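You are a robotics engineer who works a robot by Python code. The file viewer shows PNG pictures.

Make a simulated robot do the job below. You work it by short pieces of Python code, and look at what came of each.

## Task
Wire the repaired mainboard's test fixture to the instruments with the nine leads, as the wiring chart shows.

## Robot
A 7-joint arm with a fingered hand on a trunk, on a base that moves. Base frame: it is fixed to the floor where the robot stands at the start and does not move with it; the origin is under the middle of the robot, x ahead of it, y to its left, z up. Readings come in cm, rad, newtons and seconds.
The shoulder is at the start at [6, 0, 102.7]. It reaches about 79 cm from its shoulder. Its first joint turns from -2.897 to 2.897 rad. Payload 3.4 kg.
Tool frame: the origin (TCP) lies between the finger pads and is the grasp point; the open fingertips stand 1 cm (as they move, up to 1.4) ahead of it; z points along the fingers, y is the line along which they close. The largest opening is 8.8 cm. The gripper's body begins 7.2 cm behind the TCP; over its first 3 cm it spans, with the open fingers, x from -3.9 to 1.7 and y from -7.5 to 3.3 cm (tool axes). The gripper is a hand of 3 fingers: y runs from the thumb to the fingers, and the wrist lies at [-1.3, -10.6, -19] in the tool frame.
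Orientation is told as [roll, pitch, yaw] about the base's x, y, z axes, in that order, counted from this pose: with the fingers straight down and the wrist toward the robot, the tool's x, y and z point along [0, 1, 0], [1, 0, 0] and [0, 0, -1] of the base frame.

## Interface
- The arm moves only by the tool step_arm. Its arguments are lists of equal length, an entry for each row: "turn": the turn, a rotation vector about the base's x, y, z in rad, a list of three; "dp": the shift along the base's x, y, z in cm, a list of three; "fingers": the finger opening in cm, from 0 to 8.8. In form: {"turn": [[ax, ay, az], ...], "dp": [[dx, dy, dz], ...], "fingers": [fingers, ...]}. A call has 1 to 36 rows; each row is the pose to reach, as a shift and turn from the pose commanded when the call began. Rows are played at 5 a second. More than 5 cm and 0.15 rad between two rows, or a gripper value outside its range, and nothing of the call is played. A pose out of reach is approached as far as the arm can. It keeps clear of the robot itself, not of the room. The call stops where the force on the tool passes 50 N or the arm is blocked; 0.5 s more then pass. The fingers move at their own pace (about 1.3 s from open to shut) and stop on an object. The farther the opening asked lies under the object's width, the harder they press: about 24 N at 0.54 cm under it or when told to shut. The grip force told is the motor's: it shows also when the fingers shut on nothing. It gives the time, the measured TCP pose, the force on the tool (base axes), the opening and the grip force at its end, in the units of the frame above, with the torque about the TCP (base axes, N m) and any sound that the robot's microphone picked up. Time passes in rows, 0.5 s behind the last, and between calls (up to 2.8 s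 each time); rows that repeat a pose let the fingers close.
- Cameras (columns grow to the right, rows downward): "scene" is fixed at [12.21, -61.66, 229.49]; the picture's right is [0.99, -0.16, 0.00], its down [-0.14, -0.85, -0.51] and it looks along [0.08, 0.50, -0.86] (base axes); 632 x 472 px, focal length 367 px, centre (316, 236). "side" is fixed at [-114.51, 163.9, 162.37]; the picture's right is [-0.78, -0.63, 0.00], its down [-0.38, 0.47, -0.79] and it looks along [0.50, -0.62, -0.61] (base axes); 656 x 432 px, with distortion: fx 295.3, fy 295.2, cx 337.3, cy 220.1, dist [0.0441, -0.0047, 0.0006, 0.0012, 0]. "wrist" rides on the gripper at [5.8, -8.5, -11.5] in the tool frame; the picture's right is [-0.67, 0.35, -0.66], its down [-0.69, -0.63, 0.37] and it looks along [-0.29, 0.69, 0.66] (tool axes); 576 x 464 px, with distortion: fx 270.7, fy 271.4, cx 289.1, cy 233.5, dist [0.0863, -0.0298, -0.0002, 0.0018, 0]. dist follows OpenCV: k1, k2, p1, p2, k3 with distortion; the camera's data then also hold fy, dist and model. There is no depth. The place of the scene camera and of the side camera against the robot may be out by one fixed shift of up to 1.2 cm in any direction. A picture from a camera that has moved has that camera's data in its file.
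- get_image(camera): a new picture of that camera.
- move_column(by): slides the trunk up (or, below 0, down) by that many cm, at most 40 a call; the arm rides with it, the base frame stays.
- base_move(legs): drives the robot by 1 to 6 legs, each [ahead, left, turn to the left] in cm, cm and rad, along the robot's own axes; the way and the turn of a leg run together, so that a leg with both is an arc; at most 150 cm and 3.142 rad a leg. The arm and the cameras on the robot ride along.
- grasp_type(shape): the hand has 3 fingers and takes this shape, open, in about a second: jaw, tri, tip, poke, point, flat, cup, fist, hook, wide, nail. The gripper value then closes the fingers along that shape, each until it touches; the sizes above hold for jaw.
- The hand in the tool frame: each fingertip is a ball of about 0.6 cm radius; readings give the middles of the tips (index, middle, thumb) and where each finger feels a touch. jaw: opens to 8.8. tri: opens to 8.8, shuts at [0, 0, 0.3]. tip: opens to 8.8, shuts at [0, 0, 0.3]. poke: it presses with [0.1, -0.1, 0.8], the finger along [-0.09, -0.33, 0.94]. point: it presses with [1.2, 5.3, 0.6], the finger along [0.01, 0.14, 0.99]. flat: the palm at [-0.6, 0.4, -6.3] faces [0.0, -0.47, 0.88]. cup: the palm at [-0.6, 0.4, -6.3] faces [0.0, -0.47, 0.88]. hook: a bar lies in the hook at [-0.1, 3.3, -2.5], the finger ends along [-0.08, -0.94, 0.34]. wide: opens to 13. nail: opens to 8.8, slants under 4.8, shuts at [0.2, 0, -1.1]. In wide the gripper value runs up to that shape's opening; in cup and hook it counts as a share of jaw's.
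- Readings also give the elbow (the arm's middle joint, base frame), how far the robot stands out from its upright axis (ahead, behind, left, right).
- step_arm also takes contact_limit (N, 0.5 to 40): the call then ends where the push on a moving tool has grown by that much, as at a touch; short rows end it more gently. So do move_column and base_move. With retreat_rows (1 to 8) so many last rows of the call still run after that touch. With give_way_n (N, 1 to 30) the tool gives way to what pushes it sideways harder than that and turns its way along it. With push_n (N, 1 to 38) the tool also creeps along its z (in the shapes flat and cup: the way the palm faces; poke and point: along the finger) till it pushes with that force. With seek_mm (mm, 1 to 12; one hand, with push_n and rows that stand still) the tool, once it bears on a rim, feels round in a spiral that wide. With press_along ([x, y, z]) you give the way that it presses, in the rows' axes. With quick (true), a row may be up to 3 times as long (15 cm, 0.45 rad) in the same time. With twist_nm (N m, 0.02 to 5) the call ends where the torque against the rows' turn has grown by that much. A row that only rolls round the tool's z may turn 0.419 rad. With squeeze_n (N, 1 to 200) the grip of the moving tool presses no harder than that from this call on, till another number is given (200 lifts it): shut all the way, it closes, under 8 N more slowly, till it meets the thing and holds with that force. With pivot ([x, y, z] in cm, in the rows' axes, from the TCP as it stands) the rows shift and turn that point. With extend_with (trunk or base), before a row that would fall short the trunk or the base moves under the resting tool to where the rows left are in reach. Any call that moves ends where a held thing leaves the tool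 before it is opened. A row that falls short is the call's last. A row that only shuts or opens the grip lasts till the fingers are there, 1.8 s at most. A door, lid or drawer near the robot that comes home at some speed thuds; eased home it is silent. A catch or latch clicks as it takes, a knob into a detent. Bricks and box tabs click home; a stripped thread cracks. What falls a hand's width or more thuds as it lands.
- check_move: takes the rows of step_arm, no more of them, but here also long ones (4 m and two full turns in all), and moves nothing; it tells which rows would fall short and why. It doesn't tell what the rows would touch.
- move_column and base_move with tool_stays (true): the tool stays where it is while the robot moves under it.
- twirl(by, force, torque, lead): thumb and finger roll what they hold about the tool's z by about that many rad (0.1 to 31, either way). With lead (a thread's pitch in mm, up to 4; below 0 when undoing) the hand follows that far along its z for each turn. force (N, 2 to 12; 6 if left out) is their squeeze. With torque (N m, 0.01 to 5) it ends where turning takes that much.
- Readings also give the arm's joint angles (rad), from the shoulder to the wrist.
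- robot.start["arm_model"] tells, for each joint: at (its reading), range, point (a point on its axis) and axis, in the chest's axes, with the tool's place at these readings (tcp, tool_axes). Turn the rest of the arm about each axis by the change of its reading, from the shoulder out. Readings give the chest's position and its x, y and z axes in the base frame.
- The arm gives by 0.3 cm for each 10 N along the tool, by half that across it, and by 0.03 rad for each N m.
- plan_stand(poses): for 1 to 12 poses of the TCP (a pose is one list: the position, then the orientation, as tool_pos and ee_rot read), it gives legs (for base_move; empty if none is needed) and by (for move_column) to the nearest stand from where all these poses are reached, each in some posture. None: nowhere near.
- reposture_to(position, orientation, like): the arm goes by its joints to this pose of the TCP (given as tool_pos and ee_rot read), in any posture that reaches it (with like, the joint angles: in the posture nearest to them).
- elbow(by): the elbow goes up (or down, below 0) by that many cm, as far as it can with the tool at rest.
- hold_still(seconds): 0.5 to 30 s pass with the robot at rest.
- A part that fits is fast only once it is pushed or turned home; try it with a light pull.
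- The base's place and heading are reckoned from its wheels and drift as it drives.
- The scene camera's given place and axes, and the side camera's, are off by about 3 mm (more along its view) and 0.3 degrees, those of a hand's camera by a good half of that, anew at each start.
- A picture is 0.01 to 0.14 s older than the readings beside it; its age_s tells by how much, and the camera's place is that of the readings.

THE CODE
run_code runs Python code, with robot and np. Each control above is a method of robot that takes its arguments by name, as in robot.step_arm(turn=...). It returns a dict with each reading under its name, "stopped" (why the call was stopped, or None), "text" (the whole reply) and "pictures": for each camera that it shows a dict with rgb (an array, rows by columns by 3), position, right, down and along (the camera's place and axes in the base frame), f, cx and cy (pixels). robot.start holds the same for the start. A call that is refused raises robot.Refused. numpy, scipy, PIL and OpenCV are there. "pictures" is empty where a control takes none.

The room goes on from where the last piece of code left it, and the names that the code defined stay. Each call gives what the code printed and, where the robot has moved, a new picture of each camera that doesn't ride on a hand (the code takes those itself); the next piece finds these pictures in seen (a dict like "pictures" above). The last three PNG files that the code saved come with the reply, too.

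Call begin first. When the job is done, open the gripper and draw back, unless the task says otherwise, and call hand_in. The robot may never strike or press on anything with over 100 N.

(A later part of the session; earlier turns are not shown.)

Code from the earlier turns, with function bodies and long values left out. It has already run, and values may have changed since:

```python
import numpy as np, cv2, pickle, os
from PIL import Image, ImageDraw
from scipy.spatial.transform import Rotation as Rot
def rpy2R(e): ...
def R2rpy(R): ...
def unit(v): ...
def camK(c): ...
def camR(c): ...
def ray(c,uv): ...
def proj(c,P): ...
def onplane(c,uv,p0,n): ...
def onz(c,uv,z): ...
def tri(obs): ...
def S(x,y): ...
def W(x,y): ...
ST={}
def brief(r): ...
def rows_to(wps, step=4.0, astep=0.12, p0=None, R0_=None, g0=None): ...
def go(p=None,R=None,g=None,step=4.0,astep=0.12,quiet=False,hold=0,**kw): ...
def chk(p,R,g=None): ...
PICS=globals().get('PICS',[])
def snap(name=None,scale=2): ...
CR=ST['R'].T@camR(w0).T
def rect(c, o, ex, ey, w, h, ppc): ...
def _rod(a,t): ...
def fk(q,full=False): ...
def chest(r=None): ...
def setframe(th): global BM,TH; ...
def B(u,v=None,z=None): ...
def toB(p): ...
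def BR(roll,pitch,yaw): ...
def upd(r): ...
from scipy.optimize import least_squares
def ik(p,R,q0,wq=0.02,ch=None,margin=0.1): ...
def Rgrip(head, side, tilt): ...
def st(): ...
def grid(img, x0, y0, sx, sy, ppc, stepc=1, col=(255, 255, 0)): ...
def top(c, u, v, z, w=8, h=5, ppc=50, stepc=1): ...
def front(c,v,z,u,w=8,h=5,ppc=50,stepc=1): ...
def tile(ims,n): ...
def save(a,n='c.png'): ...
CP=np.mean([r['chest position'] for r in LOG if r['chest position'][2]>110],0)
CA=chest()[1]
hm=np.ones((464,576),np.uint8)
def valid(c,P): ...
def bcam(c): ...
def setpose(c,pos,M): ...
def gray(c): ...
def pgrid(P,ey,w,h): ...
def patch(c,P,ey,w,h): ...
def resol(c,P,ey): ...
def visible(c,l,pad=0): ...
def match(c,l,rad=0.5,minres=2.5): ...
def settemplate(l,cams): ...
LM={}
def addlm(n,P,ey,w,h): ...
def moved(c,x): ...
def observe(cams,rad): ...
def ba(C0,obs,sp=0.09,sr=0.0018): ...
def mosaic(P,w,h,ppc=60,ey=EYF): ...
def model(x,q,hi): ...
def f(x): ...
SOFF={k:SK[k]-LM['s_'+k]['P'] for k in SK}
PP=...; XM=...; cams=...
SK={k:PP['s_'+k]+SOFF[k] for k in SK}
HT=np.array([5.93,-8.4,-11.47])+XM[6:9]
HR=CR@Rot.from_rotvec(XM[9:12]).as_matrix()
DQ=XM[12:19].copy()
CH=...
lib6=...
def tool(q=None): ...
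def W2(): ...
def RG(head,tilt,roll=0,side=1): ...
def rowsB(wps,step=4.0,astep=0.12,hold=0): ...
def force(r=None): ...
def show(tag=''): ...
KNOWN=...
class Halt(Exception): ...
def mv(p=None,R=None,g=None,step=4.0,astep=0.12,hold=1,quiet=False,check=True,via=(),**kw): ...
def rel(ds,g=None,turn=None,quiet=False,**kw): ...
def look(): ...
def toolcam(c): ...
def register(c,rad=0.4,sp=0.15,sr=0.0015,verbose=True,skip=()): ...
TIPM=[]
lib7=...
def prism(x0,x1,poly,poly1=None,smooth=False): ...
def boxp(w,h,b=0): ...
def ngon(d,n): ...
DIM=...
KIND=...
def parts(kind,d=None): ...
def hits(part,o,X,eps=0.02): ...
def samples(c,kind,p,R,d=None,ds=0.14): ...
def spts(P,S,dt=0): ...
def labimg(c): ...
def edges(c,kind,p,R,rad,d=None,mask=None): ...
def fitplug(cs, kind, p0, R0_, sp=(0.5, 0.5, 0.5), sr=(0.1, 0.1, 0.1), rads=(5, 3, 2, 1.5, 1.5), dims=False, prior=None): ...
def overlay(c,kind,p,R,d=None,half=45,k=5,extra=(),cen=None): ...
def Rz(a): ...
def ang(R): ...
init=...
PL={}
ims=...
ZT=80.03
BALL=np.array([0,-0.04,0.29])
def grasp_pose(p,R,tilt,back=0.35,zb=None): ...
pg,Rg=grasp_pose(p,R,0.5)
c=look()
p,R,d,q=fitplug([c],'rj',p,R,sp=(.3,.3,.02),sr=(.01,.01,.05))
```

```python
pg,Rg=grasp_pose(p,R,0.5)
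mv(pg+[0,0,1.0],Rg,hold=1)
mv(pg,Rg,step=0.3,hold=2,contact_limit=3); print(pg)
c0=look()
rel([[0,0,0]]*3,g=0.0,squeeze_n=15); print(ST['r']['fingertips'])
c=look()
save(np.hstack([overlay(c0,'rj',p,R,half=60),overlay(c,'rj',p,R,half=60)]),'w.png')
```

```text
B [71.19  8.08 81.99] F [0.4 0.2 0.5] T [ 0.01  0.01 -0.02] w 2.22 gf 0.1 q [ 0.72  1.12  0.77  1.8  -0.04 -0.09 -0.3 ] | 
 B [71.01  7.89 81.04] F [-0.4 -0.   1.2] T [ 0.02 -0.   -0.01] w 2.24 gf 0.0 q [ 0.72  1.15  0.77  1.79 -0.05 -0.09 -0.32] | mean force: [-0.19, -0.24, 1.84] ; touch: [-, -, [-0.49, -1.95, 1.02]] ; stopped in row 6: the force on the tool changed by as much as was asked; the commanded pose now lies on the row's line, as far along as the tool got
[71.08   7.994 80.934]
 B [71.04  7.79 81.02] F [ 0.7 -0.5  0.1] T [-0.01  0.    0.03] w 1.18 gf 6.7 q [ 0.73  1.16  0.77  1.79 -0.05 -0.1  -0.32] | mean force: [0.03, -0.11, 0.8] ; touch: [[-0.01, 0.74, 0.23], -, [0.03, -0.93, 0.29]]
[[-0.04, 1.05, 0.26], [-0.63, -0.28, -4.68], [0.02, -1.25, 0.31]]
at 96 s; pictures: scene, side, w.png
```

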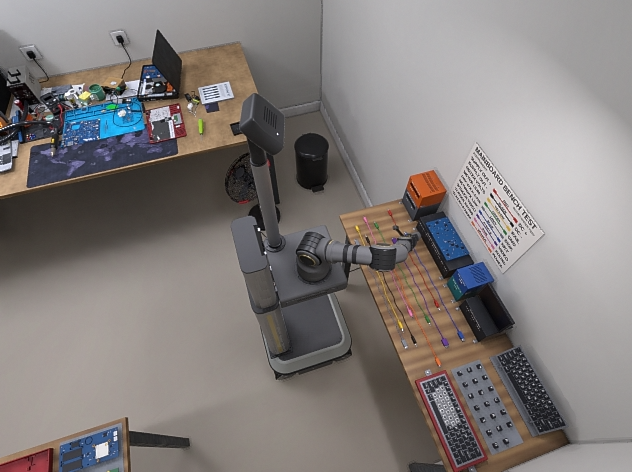

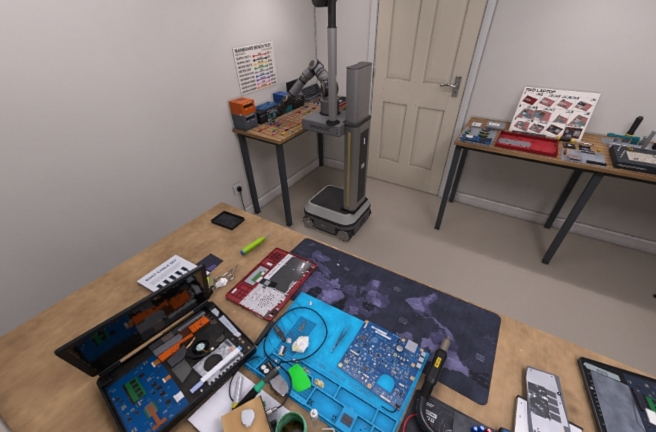

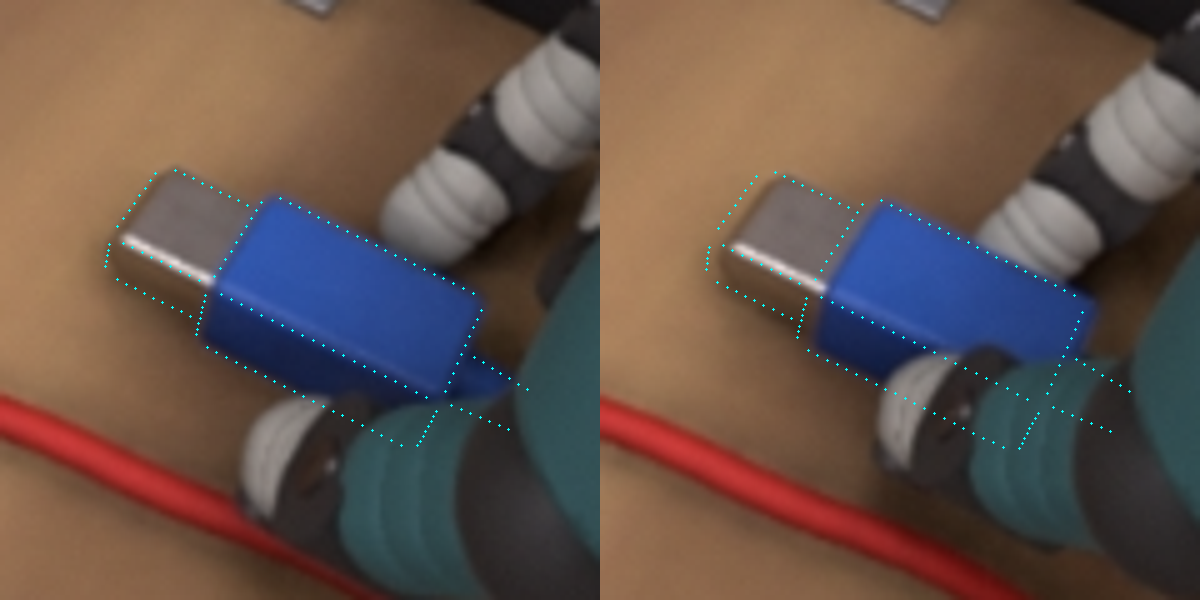

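```python
THUMB=np.array([(251,320),(252,305),(258,296),(268,291),(281,292),(292,294),(297,280),(306,264),(328,243),(380,230),(576,230),(576,464),(330,464),(300,342),(268,334)],float)
def thumbmask(c,y=None):
    tc=toolcam(c); y=c['tips'][2][1] if y is None else y
    sh=proj(tc,[0,y,0.27])-proj(tc,[0,-1.3,0.27]); m=np.ones((464,576),np.uint8)
    cv2.fillPoly(m,[np.round(THUMB+sh).astype(np.int32)],0); return m
def inhand(c,kind,pt,Rt,sp=(.3,.04,.3),sr=(.04,.15,.03),rads=(5,3,2,1.5,1.5),prior=None):
    c['pmask']=thumbmask(c); tc=toolcam(c)
    p,R,d,q=fitplug([tc],kind,pt,Rt,sp=sp,sr=sr,rads=rads,prior=prior)
    return p,R,q
def rep(pt,Rt,kind):
    p,R=tool(); tip=pt+Rt[:,0]*(DIM[kind][0]/2+DIM[kind][3])
    print(' in tool',pt.round(3),'axis',Rt[:,0].round(3),'| bench tip',(p+R@tip).round(3),'head/pitch/roll deg',np.degrees(ang(R@Rt)).round(1))
r=upd(robot.hold_still(seconds=1)); show()
c=look(); pt=c['TR'].T@(p-c['TP']); Rt=c['TR'].T@R
pt,Rt,q=inhand(c,'rj',pt,Rt,sp=(.3,.3,.03),sr=(.03,.03,.1)); rep(pt,Rt,'rj'); print(q)
o1=overlay(toolcam(c),'rj',pt,Rt,half=55)
rel([[0,0,0.5],[0,0,1.2],[-.5,0,2.5],[-1,0,4],[-1,0,4]]); c=look()
pt,Rt,q=inhand(c,'rj',pt,Rt); rep(pt,Rt,'rj'); print(q)
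save(np.hstack([o1,overlay(toolcam(c),'rj',pt,Rt,half=55),cv2.resize(c['rgb'],(683,550))]),'w.png')
```

```text
B [71.04  7.79 81.02] F [-0.9 -0.2  0. ] T [-0.05  0.01  0.  ] w 1.36 gf 6.7 q [ 0.73  1.16  0.77  1.79 -0.05 -0.1  -0.32] | mean force: [-0.11, 0.2, 0.04] ; touch: [[0.02, 0.76, 0.39], -, [0.04, -0.66, 0.24]]
 in tool [0.285 0.067 0.621] axis [ 0.88  -0.015  0.475] | bench tip [70.976 10.974 80.628] head/pitch/roll deg [92.5 -0.3 -0.7]
(75, 0.21)
 B [69.97  7.95 84.98] F [0.4 0.1 0.7] T [-0.02  0.    0.  ] w 1.36 gf 6.9 q [ 0.77  1.01  0.8   1.89 -0.01 -0.07 -0.28] | touch: [[0.01, 0.79, 0.29], -, [-0.04, -0.67, 0.26]]
 in tool [0.295 0.055 0.606] axis [ 0.894 -0.017  0.448] | bench tip [69.878 11.134 84.687] head/pitch/roll deg [92.7 -2.1 -0.7]
(80, 0.12)
at 98 s; pictures: scene, side, w.png
```

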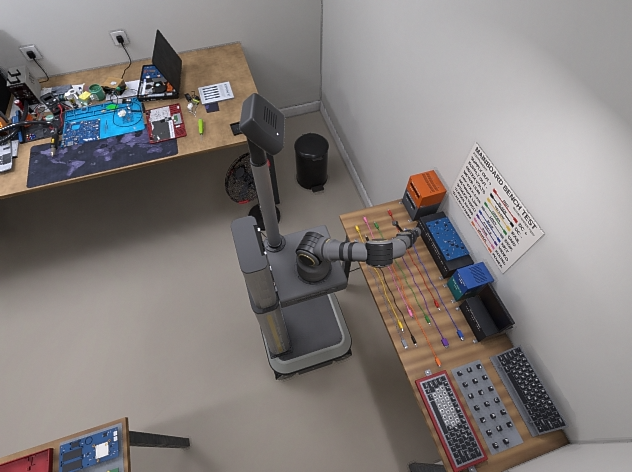

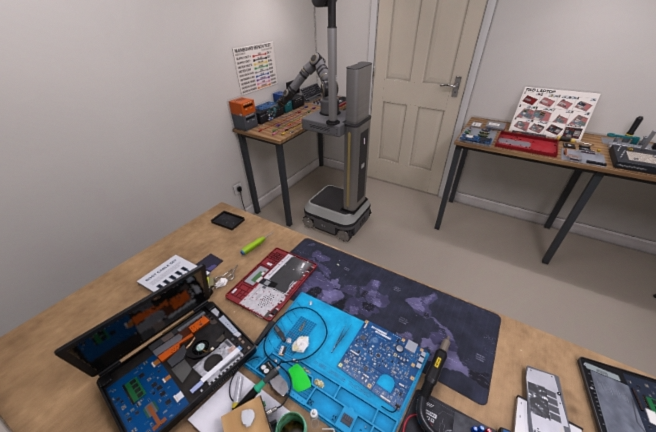

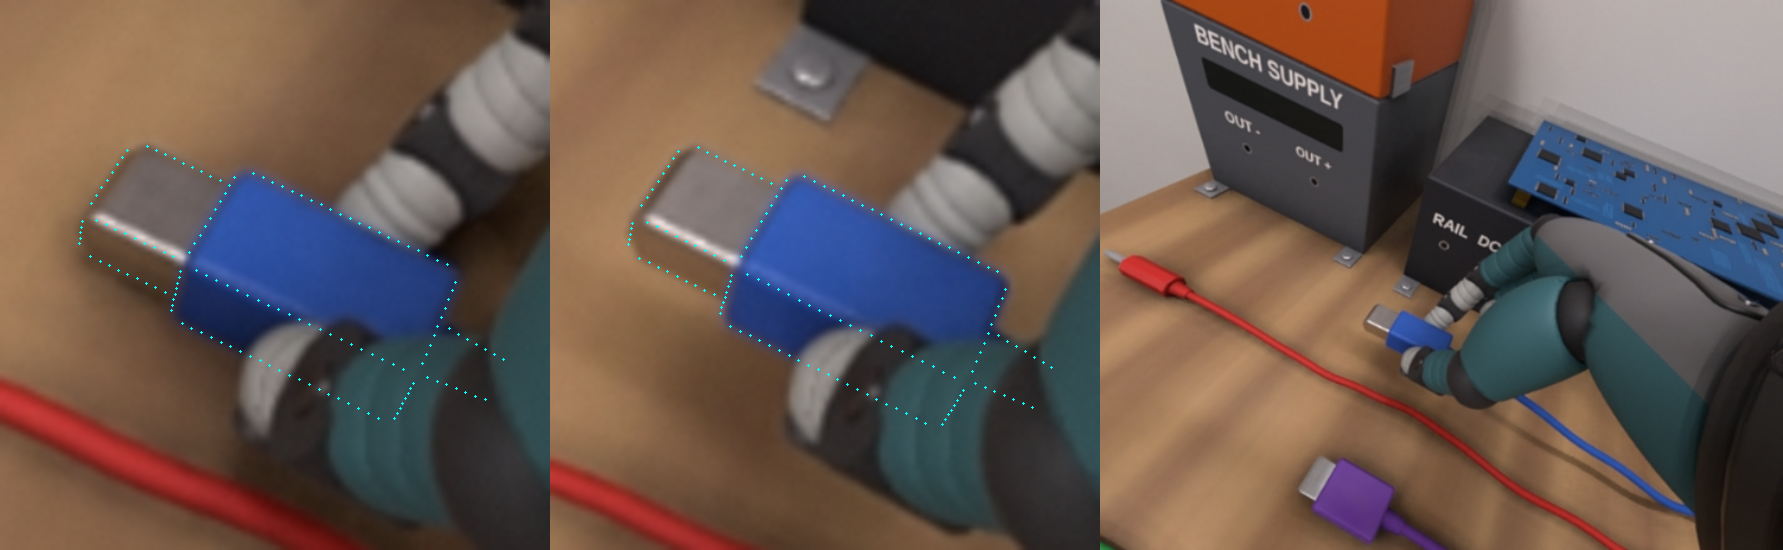

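```python
rel([[0,0,0]]*4,g=0.0,squeeze_n=30); c=look(); print(c['tips'])
pt,Rt,q=inhand(c,'rj',pt,Rt); rep(pt,Rt,'rj'); print(q)
def pose_for(tipB,Rplug,pt,Rt,kind):
    R=Rplug@Rt.T; tip=pt+Rt[:,0]*(DIM[kind][0]/2+DIM[kind][3])
    return np.array(tipB)-R@tip,R
pa,Ra=pose_for(SK['NET']+[-4,0,1],np.eye(3),pt,Rt,'rj')
mv(pa,Ra,via=[(np.array([67,0,87.]),RG(0.8,0.5))],step=2.5,astep=0.08,hold=2)
c=look(); pt,Rt,q=inhand(c,'rj',pt,Rt); rep(pt,Rt,'rj'); print(q); c1,x,n=register(c)
save(np.hstack([overlay(toolcam(c),'rj',pt,Rt,half=55),cv2.resize(c['rgb'],(683,550))]),'w.png')
```

```text
B [70.    7.92 85.04] F [ 0.9 -0.3 -0.1] T [-0.01 -0.01 -0.03] w 1.15 gf 10.5 q [ 0.77  1.01  0.8   1.89 -0.01 -0.07 -0.28] | mean force: [0.11, 0.03, -0.37] ; touch: [[-0.03, 0.73, 0.24], -, [-0.02, -0.65, 0.22]]
[[-0.04, 1.05, 0.26], [-0.73, -0.17, -4.87], [-0.03, -1.15, 0.18]]
 in tool [0.286 0.043 0.612] axis [ 0.893 -0.018  0.45 ] | bench tip [69.9   11.092 84.727] head/pitch/roll deg [92.8 -1.9 -1. ]
(81, 0.14)
 B [ 70.03 -10.91  85.91] F [ 0.5 -0.9 -0. ] T [ 0.01 -0.02 -0.01] w 1.16 gf 10.7 q [ 0.5   0.84  0.56  1.87  1.4  -0.95 -0.12] | mean force: [0.42, -0.11, -0.5] ; touch: [[0.0, 0.81, 0.27], -, [-0.03, -0.65, 0.2]]
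 in tool [0.304 0.043 0.617] axis [ 0.899 -0.015  0.438] | bench tip [ 73.214 -10.97   85.529] head/pitch/roll deg [-0.3 -0.8 -0.2]
(89, 0.18)
register n 23 med px 0.14 d [ 0.037  0.061 -0.023] mrad [1.3 0.7 0.2] sd [0.006 0.004 0.011]
at 104 s; pictures: scene, side, w.png
```

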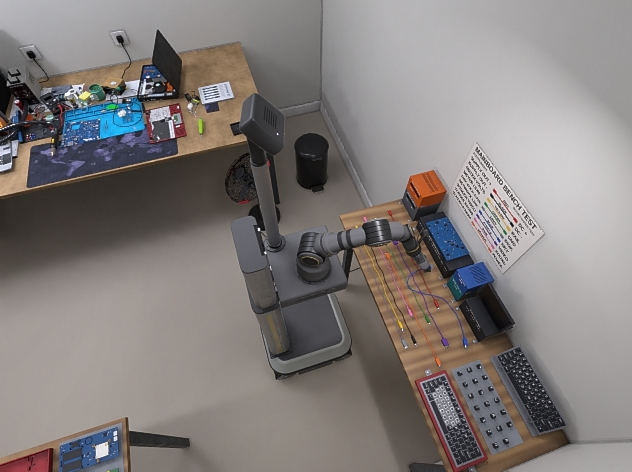

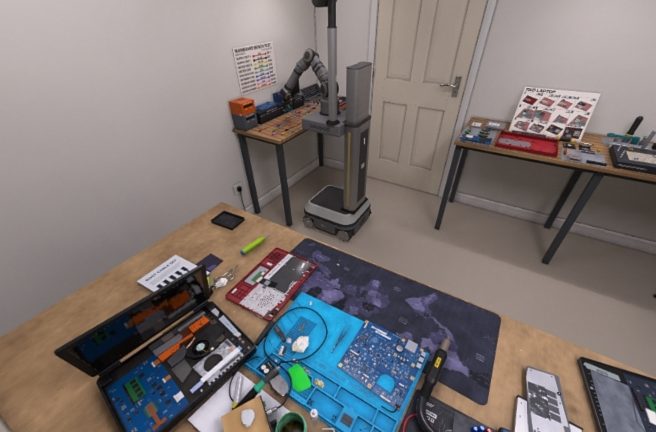

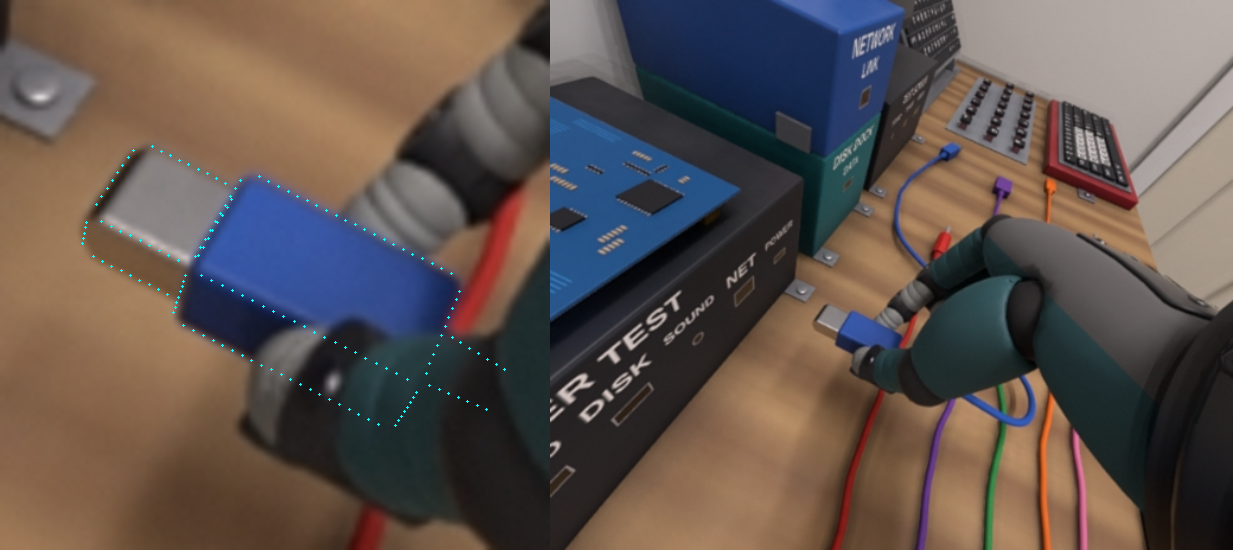

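```python
H={'kind':'rj','pt':pt,'Rt':Rt}
def tipof(): return H['pt']+H['Rt'][:,0]*(DIM[H['kind']][0]/2+DIM[H['kind']][3])
def measure(sock,verbose=True,fit=True,**kw):
    c=look()
    if fit: H['pt'],H['Rt'],q=inhand(c,H['kind'],H['pt'],H['Rt'],**kw)
    else: q=None
    c1,x,n=register(c,verbose=False)
    tip=c1['TP']+c1['TR']@tipof(); Rp=c1['TR']@H['Rt']; H['c']=c1; H['tip']=tip; H['Rp']=Rp
    if verbose: print(' tip-sock',(tip-SK[sock]).round(3),'hpr',np.degrees(ang(Rp)).round(1),'fit',q,'lm',n,'d',x[:3].round(2),'pt',H['pt'].round(2),'ax',H['Rt'][:,0].round(3))
    return c1
def correct(sock,off,Rgoal=np.eye(3),**kw):
    c1=H['c']; Rg=Rgoal
    if H['kind'] in('ban','jack'):
        a=H['Rp'][:,0]; ax=np.cross(a,Rgoal[:,0]); dR=Rot.from_rotvec(ax).as_matrix()
    else: dR=Rg@H['Rp'].T
    Rn=dR@c1['TR']; pn=SK[sock]+np.array(off)-Rn@tipof()
    p0,R0_=tool()
    return mv(p0+pn-c1['TP'],dR@R0_,step=1.0,astep=0.04,hold=2,quiet=True,**kw)
def view(sock,name='w.png'):
    c1=H['c']; k=H['kind']; w,h=DIM[k][4]/2+.04,DIM[k][5]/2+.04
    ex=[SK[sock]+[0,a*w,b*h] for a in(-1,1) for b in(-1,1)] if k not in('ban','jack') else [SK[sock]]
    o=overlay(c1,k,c1['TP']+c1['TR']@H['pt'],H['Rp'],half=55,extra=ex)
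    save(np.hstack([o,cv2.resize(c1['rgb'],(683,550))]),name)
measure('NET'); correct('NET',[-1.2,0,0]); measure('NET'); correct('NET',[-0.4,0,0]); measure('NET'); view('NET'); show()
```

```text
tip-sock [-4.05   0.027  1.055] hpr [-0.4 -0.7 -0.1] fit (82, 0.15) lm 23 d [ 0.04  0.06 -0.02] pt [0.3  0.04 0.62] ax [ 0.898 -0.014  0.439]
 tip-sock [-1.116 -0.027 -0.027] hpr [-0.2 -0.2 -0.4] fit (78, 0.14) lm 20 d [ 0.01 -0.07 -0.04] pt [0.3  0.05 0.62] ax [ 0.9   -0.009  0.436]
 tip-sock [-0.387 -0.14  -0.112] hpr [-1.3  2.3 -0.3] fit (75, 0.22) lm 14 d [-0.03  0.07 -0.25] pt [0.27 0.06 0.62] ax [0.882 0.011 0.471]
 B [ 73.79 -11.03  85.14] F [0.3 0.4 0. ] T [-0.   -0.01 -0.02] w 1.16 gf 11.2 q [ 0.47  0.96  0.58  1.67  1.44 -0.96 -0.26] | mean force: [0.3, 0.54, -0.06] ; touch: [[-0.01, 0.79, 0.31], -, [0.02, -0.73, 0.33]]
at 106 s; pictures: scene, side, w.png
```

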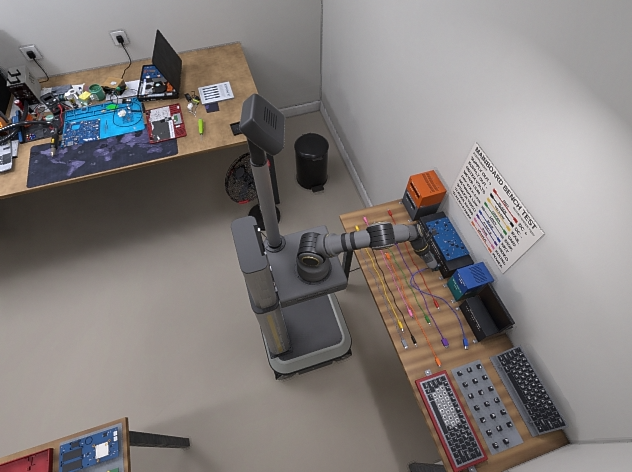

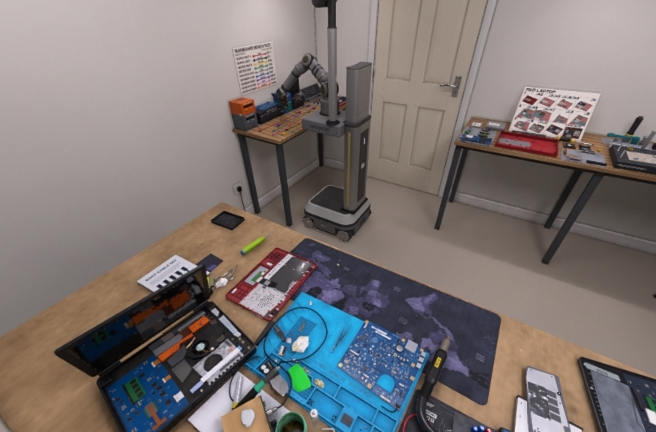

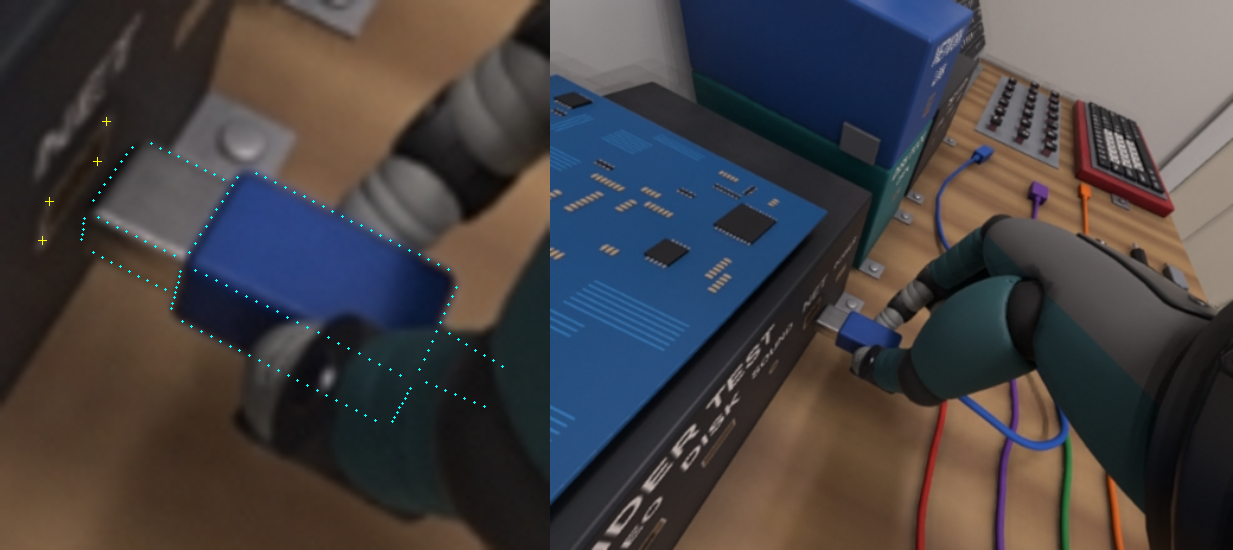

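```python
OFF={'d':np.array([0.02,0.0,-0.03])}
def measure(sock,verbose=True,fit=True,sp=0.05,**kw):
    c=look()
    if fit:
        kw.setdefault('sp',(.2,.01,.1)); kw.setdefault('sr',(.01,.1,.004))
        H['pt'],H['Rt'],q=inhand(c,H['kind'],H['pt'],H['Rt'],**kw)
    else: q=None
    c=setpose(c,c['position']+OFF['d'],camR(c)); c['TP']=c['TP']+OFF['d']
    c1,x,n=register(c,verbose=False,sp=sp,sr=0.001)
    tip=c1['TP']+c1['TR']@tipof(); Rp=c1['TR']@H['Rt']; H['c']=c1; H['tip']=tip; H['Rp']=Rp; H['d']=OFF['d']+x[:3]
    if verbose: print(' tip-sock',(tip-SK[sock]).round(3),'hpr',np.degrees(ang(Rp)).round(1),'fit',q,'lm',n,'d',H['d'].round(2),'pt',H['pt'].round(2),'ax',H['Rt'][:,0].round(3))
    return c1
H['pt'],H['Rt']=pt,Rt
measure('NET')
c=H['c']
for n,l in LM.items():
    if 'T' in l:
        m=match(c,l,0.3)
        if m: print(n,round(m[1],2),(m[0]-proj(c,l['P'])).round(2),resol(c,l['P'],l['ey'])[0].round(1))
```

```text
tip-sock [-0.36  -0.062  0.017] hpr [ 0.1 -0.1  0.5] fit (77, 0.18) lm 14 d [-0.03  0.07 -0.25] pt [0.3  0.04 0.62] ax [ 0.901 -0.015  0.434]
s_DISK 0.74 [0.12 0.01] [31.   5.4]
l_DISK 0.94 [-0.11  0.07] [34.3  6.9]
s_SOUND 0.93 [ 0.17 -0.04] [22.5  4.4]
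l_SOUND 0.95 [-0.05 -0.02] [24.2  5.4]
s_NET 0.79 [ 0.21 -0.03] [18.   3.4]
l_NET 0.96 [ 0.08 -0.13] [19.1  4. ]
s_POWER 0.88 [ 0.3  -0.06] [15.4  2.7]
l_POWER 0.94 [ 0.14 -0.13] [16.5  3.1]
t8 0.99 [-0.03 -0.01] [47.7 10.2]
t9 0.96 [-0.06  0.06] [29.9  7.4]
t12 0.95 [0.11 0.2 ] [22.8  3. ]
p9 0.97 [-0.02  0.03] [30.2 19. ]
p10 0.96 [-0.04 -0.04] [39.2 23.4]
b5 0.88 [-0.14 -0.09] [9.3 5.7]
b6 0.92 [-0.19 -0.26] [8.6 4.9]
b7 0.9 [ 0.01 -0.24] [6.7 3. ]
at 106 s; pictures: none, as the robot has not moved
```

```python
for c in PICS[-9:]:
    c1,x,n=register(c,verbose=False)
    c2,x2,n2=register(c,verbose=False,sp=0.3,sr=0.01)
    print(c['id'],c['TP'].round(2),'rep-fk',(toB(c['tp'])-c['TP']).round(2),(toB(c['position_rep'])-c['position']).round(2),'reg',x[:3].round(2),(x[3:]*1000).round(1),n,'|',x2[:3].round(2),(x2[3:]*1000).round(1),c['age_s'])
print(ST['r']['text'])
```

```text
48 [71.04  7.79 81.02] rep-fk [0.18 0.07 0.03] [-0.03 -0.05  0.2 ] reg [ 0.07  0.13 -0.03] [0.2 0.5 2.4] 16 | [ 0.07  0.12 -0.02] [0.4 0.8 3.5] 0.046
49 [71.04  7.79 81.02] rep-fk [ 0.17  0.07 -0.  ] [-0.04 -0.05  0.18] reg [ 0.06  0.14 -0.05] [0.1 0.4 2. ] 16 | [ 0.06  0.13 -0.05] [0.4 0.4 2.8] 0.045
50 [69.97  7.95 84.98] rep-fk [0.11 0.06 0.01] [ 0.07 -0.12  0.2 ] reg [ 0.15 -0.03 -0.  ] [0.7 0.2 0.3] 18 | [ 0.15 -0.03 -0.  ] [0.8 0.  0.4] 0.02
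51 [70.    7.92 85.04] rep-fk [ 0.07  0.11 -0.02] [ 0.05 -0.09  0.18] reg [ 0.12  0.03 -0.04] [2.  0.8 0.5] 18 | [ 0.12  0.03 -0.03] [2.1 1.1 0.9] 0.019
52 [ 70.03 -10.91  85.91] rep-fk [ 0.03  0.09 -0.04] [-0.14  0.18  0.16] reg [ 0.04  0.06 -0.02] [1.3 0.7 0.2] 23 | [ 0.03  0.06 -0.02] [1.7 1.  0.4] 0.03
53 [ 70.03 -10.91  85.91] rep-fk [ 0.03  0.09 -0.04] [-0.14  0.18  0.16] reg [ 0.04  0.06 -0.02] [1.3 0.7 0.2] 23 | [ 0.03  0.06 -0.02] [1.7 1.1 0.4] 0.03
54 [ 72.99 -10.84  84.88] rep-fk [ 0.1  -0.11 -0.05] [-0.13  0.05  0.21] reg [ 0.01 -0.07 -0.04] [ 0.7  0.9 -2.2] 20 | [ 0.01 -0.07 -0.04] [ 0.7  1.7 -2.6] 0.028
55 [ 73.79 -11.03  85.14] rep-fk [-0.03 -0.02 -0.26] [-0.22  0.2   0.04] reg [-0.03  0.07 -0.25] [ 1.2  1.  -0.2] 14 | [-0.03  0.07 -0.25] [ 1.5  2.1 -0.1] 0.028
56 [ 73.79 -11.03  85.14] rep-fk [-0.03 -0.02 -0.26] [-0.22  0.2   0.04] reg [-0.03  0.07 -0.25] [ 1.2  1.  -0.1] 14 | [-0.03  0.07 -0.25] [ 1.5  2.1 -0. ] 0.028
t: 105.9
tool_pos: [74.58, -0.28, 84.88]
ee_rot: [0.452, 0.027, -1.439]
contact_force: [0.2, 0.4, 0.0]
mean force: [0.3, 0.54, -0.06]
ft_torque: [0.0, -0.01, -0.02]
gripper_width: 1.16
gripper_force: 11.2
shape: tip
fingertips: [[-0.04, 1.05, 0.26], [-0.73, -0.17, -4.87], [-0.03, -1.15, 0.18]]
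touch: [[-0.01, 0.79, 0.31], -, [0.02, -0.73, 0.33]]
joint angles: [0.473, 0.96, 0.576, 1.672, 1.442, -0.962, -0.257]
elbow: [44.0, -2.49, 122.79]
joints allow a turn about the tool's z of: [4.538, -6.283]
trunk travel left (down, up): [-58.0, 1.0]
robot x, y, heading: [15.8, 2.19, 0.144]
stands out: [59.5, 27.2, 26.4, 26.1]
chest position: [15.63, 2.16, 110.58]
chest axes: [[0.9897, 0.1434, 0.0], [-0.1434, 0.9897, -0.0004], [0.0, 0.0004, 1.0]]
at 106 s; pictures: none, as the robot has not moved
```

```python
ODO={'R':BM.T.copy(),'t':np.array([-0.02,-0.03,0.0])}
def tool(q=None): return ODO['R']@ST['p']+ODO['t'],ODO['R']@ST['R']
def W2(): return ODO['R'].T
OFF['d']=np.zeros(3)
measure('NET',sp=0.1)
e=SK['NET']-H['tip']
rel([[0,e[1],e[2]]]*2+[[0.15*i,e[1],e[2]] for i in range(1,8)],contact_limit=4)
measure('NET',sp=0.1,fit=False); view('NET')
```

```text
tip-sock [-0.358 -0.064  0.013] hpr [ 0.1 -0.2  0.5] fit (78, 0.18) lm 14 d [ 0.03  0.12 -0.  ] pt [0.3  0.04 0.62] ax [ 0.901 -0.015  0.434]
 B [ 74.49 -11.08  84.9 ] F [-1.4 -1.3 -1.4] T [-0.05  0.04  0.  ] w 1.07 gf 22.8 q [ 0.46  0.98  0.58  1.63  1.45 -0.97 -0.28] | touch: [[-0.01, 0.82, 0.32], -, [-0.01, -0.6, 0.18]] ; stopped in row 9: the force on the tool changed by as much as was asked; the commanded pose now lies on the row's line, as far along as the tool got
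 tip-sock [ 0.407  0.061 -0.024] hpr [ 0.1 -0.2  0.4] fit None lm 10 d [ 0.05  0.24 -0.06] pt [0.3  0.04 0.62] ax [ 0.901 -0.015  0.434]
at 109 s; pictures: scene, side, w.png
```

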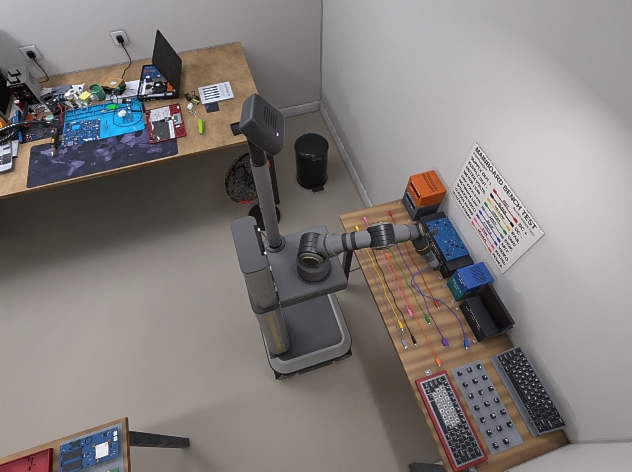

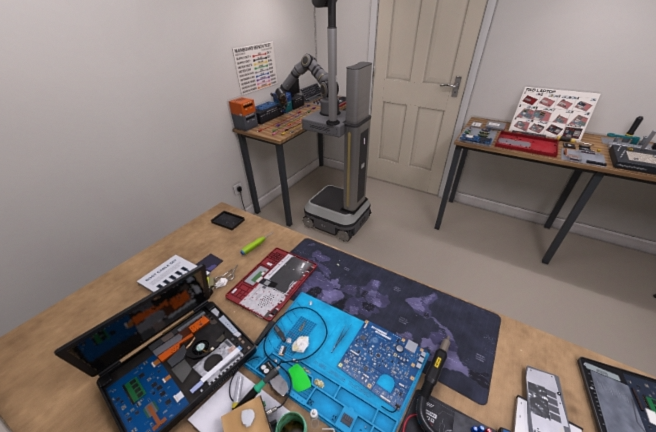

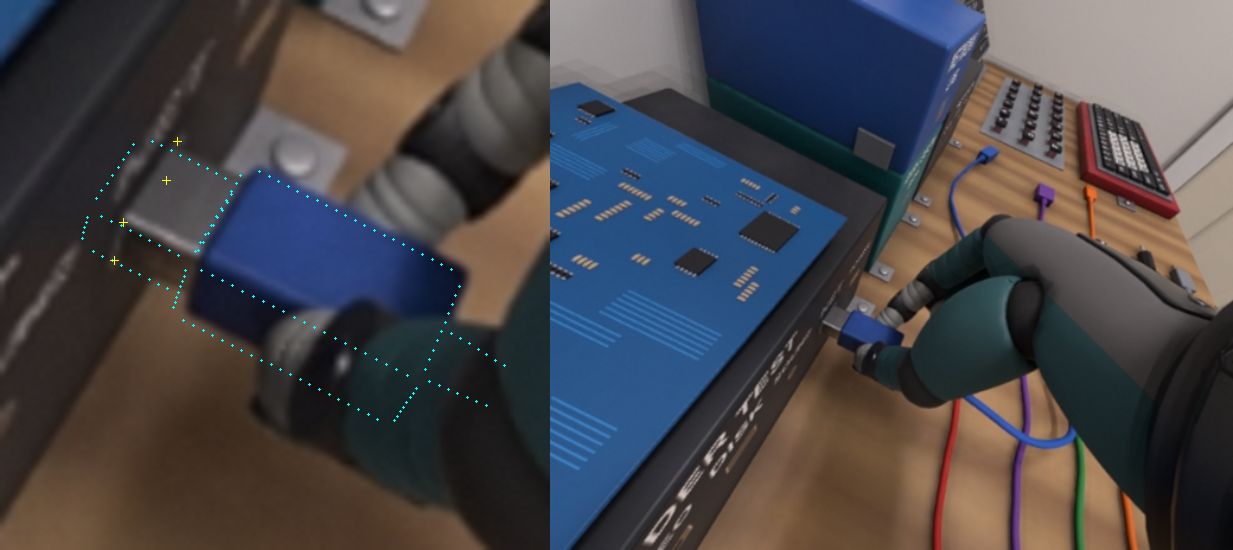

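```python
for i in range(6):
    r=rel([[0.1,0,0],[0.2,0,0],[0.2,0,0],[0.2,0,0]],contact_limit=12)
    measure('NET',sp=0.1,sr=(.02,.1,.03))
    if force()[0]<-11: break
view('NET')
```

```text
B [ 74.51 -10.97  84.99] F [-4.9 -1.2  0. ] T [-0.02 -0.02 -0.06] w 1.03 gf 24.3 q [ 0.46  0.98  0.58  1.62  1.46 -0.97 -0.28] | mean force: [-4.37, -1.61, 0.07] ; touch: [[0.01, 0.82, 0.35], -, [0.04, -0.68, 0.13]]
 tip-sock [0.33  0.021 0.033] hpr [-0.5  1.1  0.4] fit (63, 0.24) lm 10 d [ 0.09  0.12 -0.14] pt [0.22 0.05 0.46] ax [ 0.892 -0.007  0.452]
 B [ 74.6  -10.96  85.01] F [-6.2 -0.5  0.3] T [-0.02  0.01 -0.03] w 0.96 gf 24.0 q [ 0.46  0.99  0.58  1.62  1.46 -0.97 -0.29] | mean force: [-6.01, -1.68, 0.3] ; touch: [[0.04, 0.84, 0.27], -, [-0.1, -0.61, 0.2]]
 tip-sock [ 0.356 -0.033 -0.042] hpr [-0.8  4.2  0.2] fit (64, 0.28) lm 10 d [ 0.09  0.07 -0.1 ] pt [0.16 0.05 0.43] ax [0.867 0.001 0.498]
 B [ 74.95 -11.06  84.96] F [-6.9 -1.3 -1.6] T [-0.02 -0.02 -0.04] w 0.95 gf 23.7 q [ 0.45  0.99  0.57  1.6   1.46 -0.97 -0.3 ] | mean force: [-6.16, -1.82, -0.45] ; touch: [[-0.03, 0.89, 0.29], -, [-0.06, -0.51, 0.21]]
 tip-sock [ 0.568 -0.072 -0.103] hpr [0.1 5.2 0. ] fit (54, 0.27) lm 9 d [-0.01  0.09 -0.04] pt [0.13 0.05 0.43] ax [ 0.857 -0.013  0.515]
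 B [ 75.03 -10.98  84.89] F [-8.5 -1.8  0.9] T [-0.01  0.03  0.01] w 0.95 gf 23.9 q [ 0.45  1.    0.57  1.59  1.46 -0.97 -0.3 ] | mean force: [-8.27, -2.25, 0.75] ; touch: [[0.01, 0.84, 0.37], -, [-0.12, -0.56, 0.2]]
 tip-sock [ 0.688 -0.054 -0.074] hpr [ 0.1  3.  -0. ] fit (53, 0.2) lm 8 d [ 0.03  0.03 -0.06] pt [0.13 0.05 0.42] ax [ 0.876 -0.017  0.482]
 B [ 75.17 -11.01  84.83] F [-11.9  -0.3   0.8] T [-0.03  0.   -0.02] w 0.95 gf 23.8 q [ 0.45  1.    0.57  1.58  1.47 -0.97 -0.31] | mean force: [-11.06, -1.64, 0.05] ; touch: [[-0.05, 0.92, 0.32], -, [-0.14, -0.55, 0.21]]
 tip-sock [ 0.784 -0.04  -0.063] hpr [ 0.5  2.8 -0.1] fit (59, 0.24) lm 8 d [0.   0.06 0.  ] pt [0.11 0.05 0.41] ax [ 0.878 -0.023  0.478]
at 114 s; pictures: scene, side, w.png
```

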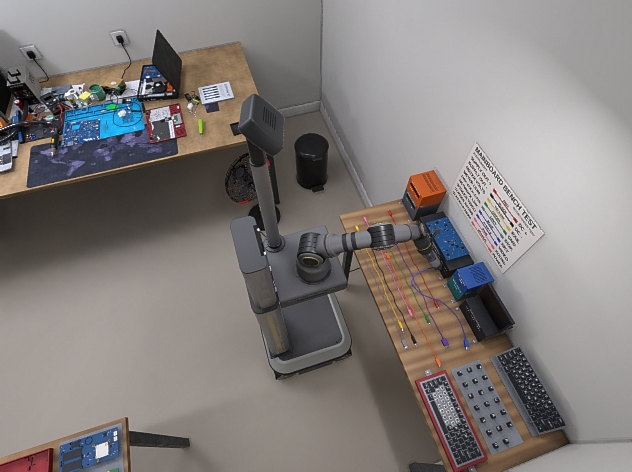

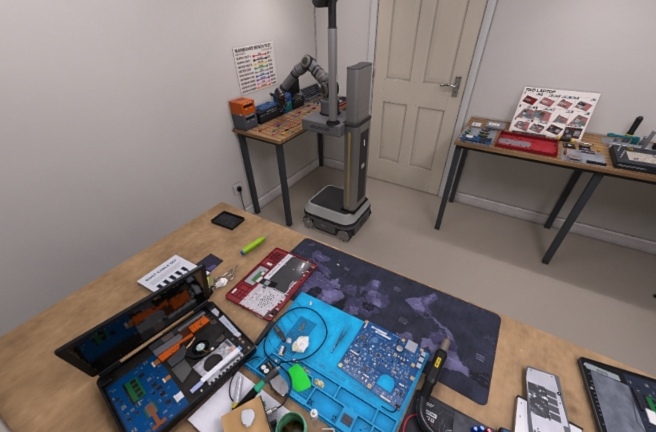

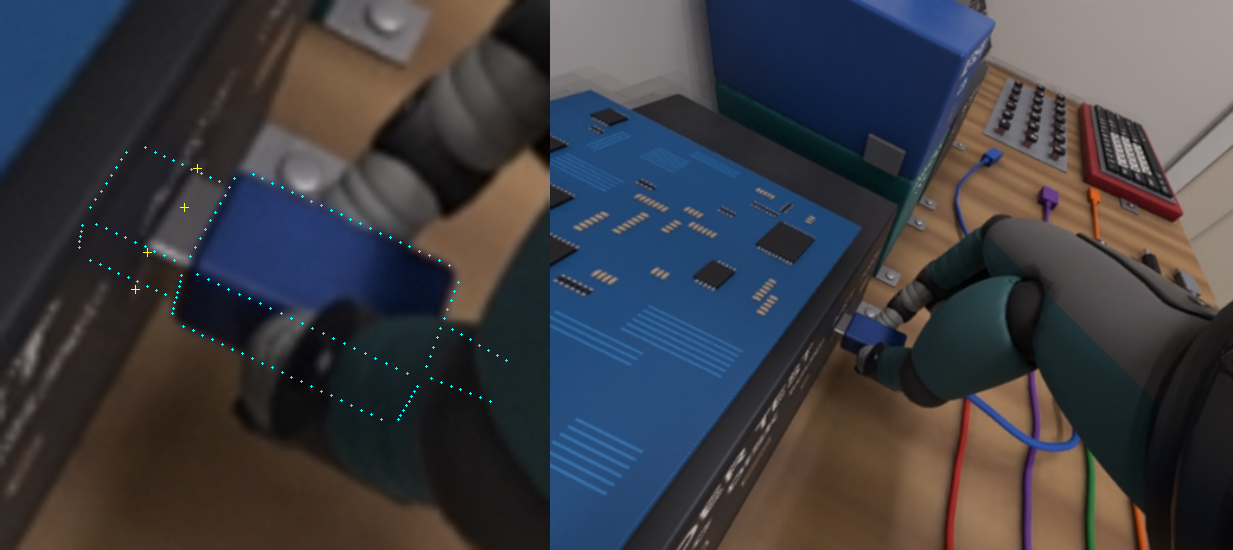

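```python
for i in range(5):
    r=rel([[0.1,-0.02,0],[0.2,-0.02,0],[0.2,-0.02,0],[0.2,-0.02,0]],contact_limit=12)
    measure('NET',sp=0.1,sr=(.02,.1,.03))
    if force()[0]<-20: break
view('NET')
```

```text
B [ 75.26 -11.06  84.86] F [-15.    0.3   0.5] T [ 0.01  0.05 -0.01] w 0.95 gf 24.3 q [ 0.45  1.01  0.57  1.58  1.47 -0.97 -0.32] | mean force: [-13.93, -2.23, 0.59] ; touch: [[-0.07, 0.92, 0.25], -, [-0.16, -0.63, 0.23]]
 tip-sock [ 0.83  -0.054 -0.08 ] hpr [ 1.   3.7 -0.2] fit (55, 0.27) lm 8 d [0.02 0.07 0.01] pt [0.06 0.05 0.39] ax [ 0.871 -0.032  0.49 ]
 B [ 75.61 -11.06  84.88] F [-12.   -0.4   0. ] T [-0.03  0.02  0.01] w 0.95 gf 23.9 q [ 0.44  1.01  0.57  1.56  1.48 -0.97 -0.33] | mean force: [-11.5, -0.97, -0.16] ; touch: [[0.05, 0.84, 0.31], -, [0.14, -0.72, 0.14]] ; heard: snap
 tip-sock [ 1.189 -0.005  0.009] hpr [ 0.8  0.7 -0.3] fit (51, 0.22) lm 5 d [-0.04  0.13 -0.04] pt [0.11 0.05 0.44] ax [ 0.895 -0.029  0.445]
 B [ 75.57 -11.01  84.91] F [-15.4   0.6  -0.5] T [ 0.01  0.01 -0.06] w 0.95 gf 23.7 q [ 0.44  1.02  0.57  1.56  1.48 -0.97 -0.33] | mean force: [-14.75, -1.22, -0.1] ; touch: [[-0.09, 0.85, 0.29], -, [-0.01, -0.83, 0.19]]
 tip-sock [1.314 0.008 0.047] hpr [ 0.5 -0.3 -0.3] fit (46, 0.18) lm 6 d [ 0.06  0.1  -0.07] pt [0.16 0.05 0.48] ax [ 0.903 -0.025  0.428]
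 B [ 75.85 -11.05  84.95] F [-16.4   2.1   0.3] T [ 0.02  0.03 -0.16] w 0.98 gf 23.8 q [ 0.44  1.02  0.58  1.54  1.48 -0.98 -0.34] | mean force: [-17.37, -0.96, -0.12] ; touch: [[0.06, 0.84, 0.31], -, [-0.25, -0.67, 0.03]]
 tip-sock [ 1.387 -0.036 -0.033] hpr [ 0.2  1.2 -0.3] fit (45, 0.17) lm 3 d [-0.04  0.11 -0.08] pt [0.05 0.05 0.46] ax [ 0.892 -0.023  0.451]
 B [ 75.95 -10.97  84.88] F [-17.2   1.8  -0.4] T [ 0.02  0.04 -0.16] w 0.98 gf 23.9 q [ 0.44  1.03  0.57  1.54  1.48 -0.98 -0.34] | mean force: [-17.53, -0.71, 0.01] ; touch: [[-0.02, 0.76, 0.19], -, [-0.39, -0.56, 0.12]]
 tip-sock [ 1.322 -0.032  0.004] hpr [ 0.7  0.3 -0.4] fit (47, 0.24) lm 3 d [-0.02  0.02 -0.01] pt [-0.12  0.06  0.39] ax [ 0.899 -0.03   0.438]
at 119 s; pictures: scene, side, w.png
```

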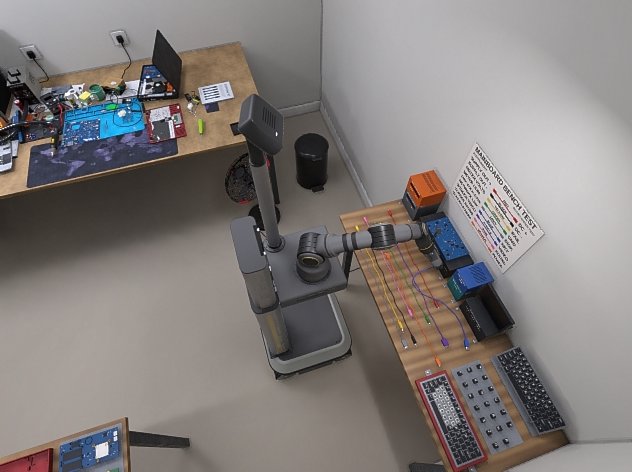

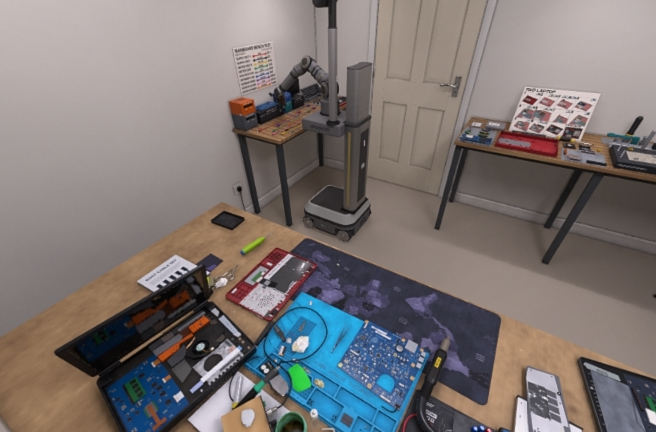

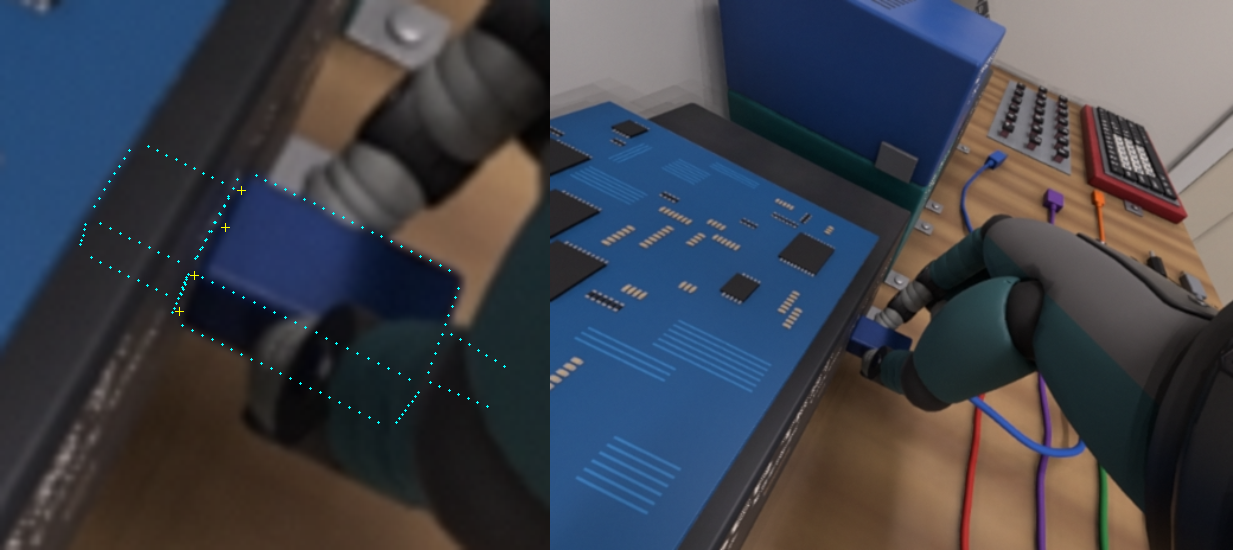

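```python
def mF(): 
    r=ST['r']; return W2().T@np.array(r.get('mean force',r['contact_force']))
for i in range(8):
    f=mF()[0]
    if f>2: break
    d=-np.clip((2.5-f)*0.03,0.06,0.3)
    rel([[d,0,0]]*3)
measure('NET',sp=0.1,sr=(.02,.1,.03))
```

```text
B [ 75.86 -11.1   84.97] F [-12.5   1.7  -0.9] T [ 0.03  0.01 -0.11] w 0.98 gf 24.1 q [ 0.44  1.02  0.57  1.55  1.48 -0.97 -0.33] | mean force: [-13.62, -0.68, -0.36] ; touch: [[0.06, 0.82, 0.28], -, [-0.33, -0.7, 0.05]]
 B [ 75.71 -10.96  84.96] F [-6.2  0.7  0.9] T [-0.03  0.02 -0.07] w 0.98 gf 24.5 q [ 0.44  1.01  0.57  1.56  1.47 -0.97 -0.32] | mean force: [-7.0, -0.36, 0.01] ; touch: [[0.02, 0.82, 0.22], -, [-0.21, -0.77, 0.09]]
 B [ 75.67 -10.97  84.94] F [-2.3  0.3 -0.3] T [-0.01  0.06 -0.05] w 0.99 gf 24.1 q [ 0.44  1.01  0.57  1.57  1.47 -0.97 -0.31] | mean force: [-2.77, -0.61, 0.1] ; touch: [[0.0, 0.8, 0.34], -, [-0.22, -0.76, 0.26]]
 B [ 75.62 -10.99  84.94] F [ 1.5 -0.3 -0.8] T [-0.   -0.01 -0.03] w 1.07 gf 24.3 q [ 0.44  1.    0.57  1.58  1.46 -0.97 -0.31] | mean force: [0.77, -0.03, -1.47] ; touch: [[-0.03, 0.85, 0.32], -, [-0.15, -0.74, 0.18]]
 B [ 75.62 -10.99  84.94] F [ 2.   1.2 -2. ] T [ 0.01  0.03 -0.05] w 1.07 gf 23.9 q [ 0.44  1.    0.57  1.58  1.46 -0.97 -0.31] | mean force: [1.84, 0.84, -1.07] ; touch: [[-0.03, 0.85, 0.33], -, [-0.18, -0.67, 0.13]]
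 B [ 75.6  -11.07  84.95] F [5.1 0.2 0.1] T [ 0.02 -0.05 -0.01] w 1.07 gf 23.7 q [ 0.44  1.    0.57  1.58  1.46 -0.96 -0.3 ] | mean force: [5.01, 0.69, 0.38] ; touch: [[0.18, 0.83, 0.34], -, [-0.14, -0.67, 0.2]]
 tip-sock [ 1.214 -0.043 -0.039] hpr [ 0.7  0.  -0.4] fit (50, 0.19) lm 6 d [ 0.01  0.1  -0.15] pt [0.07 0.05 0.47] ax [ 0.896 -0.024  0.443]
at 123 s; pictures: scene, side
```

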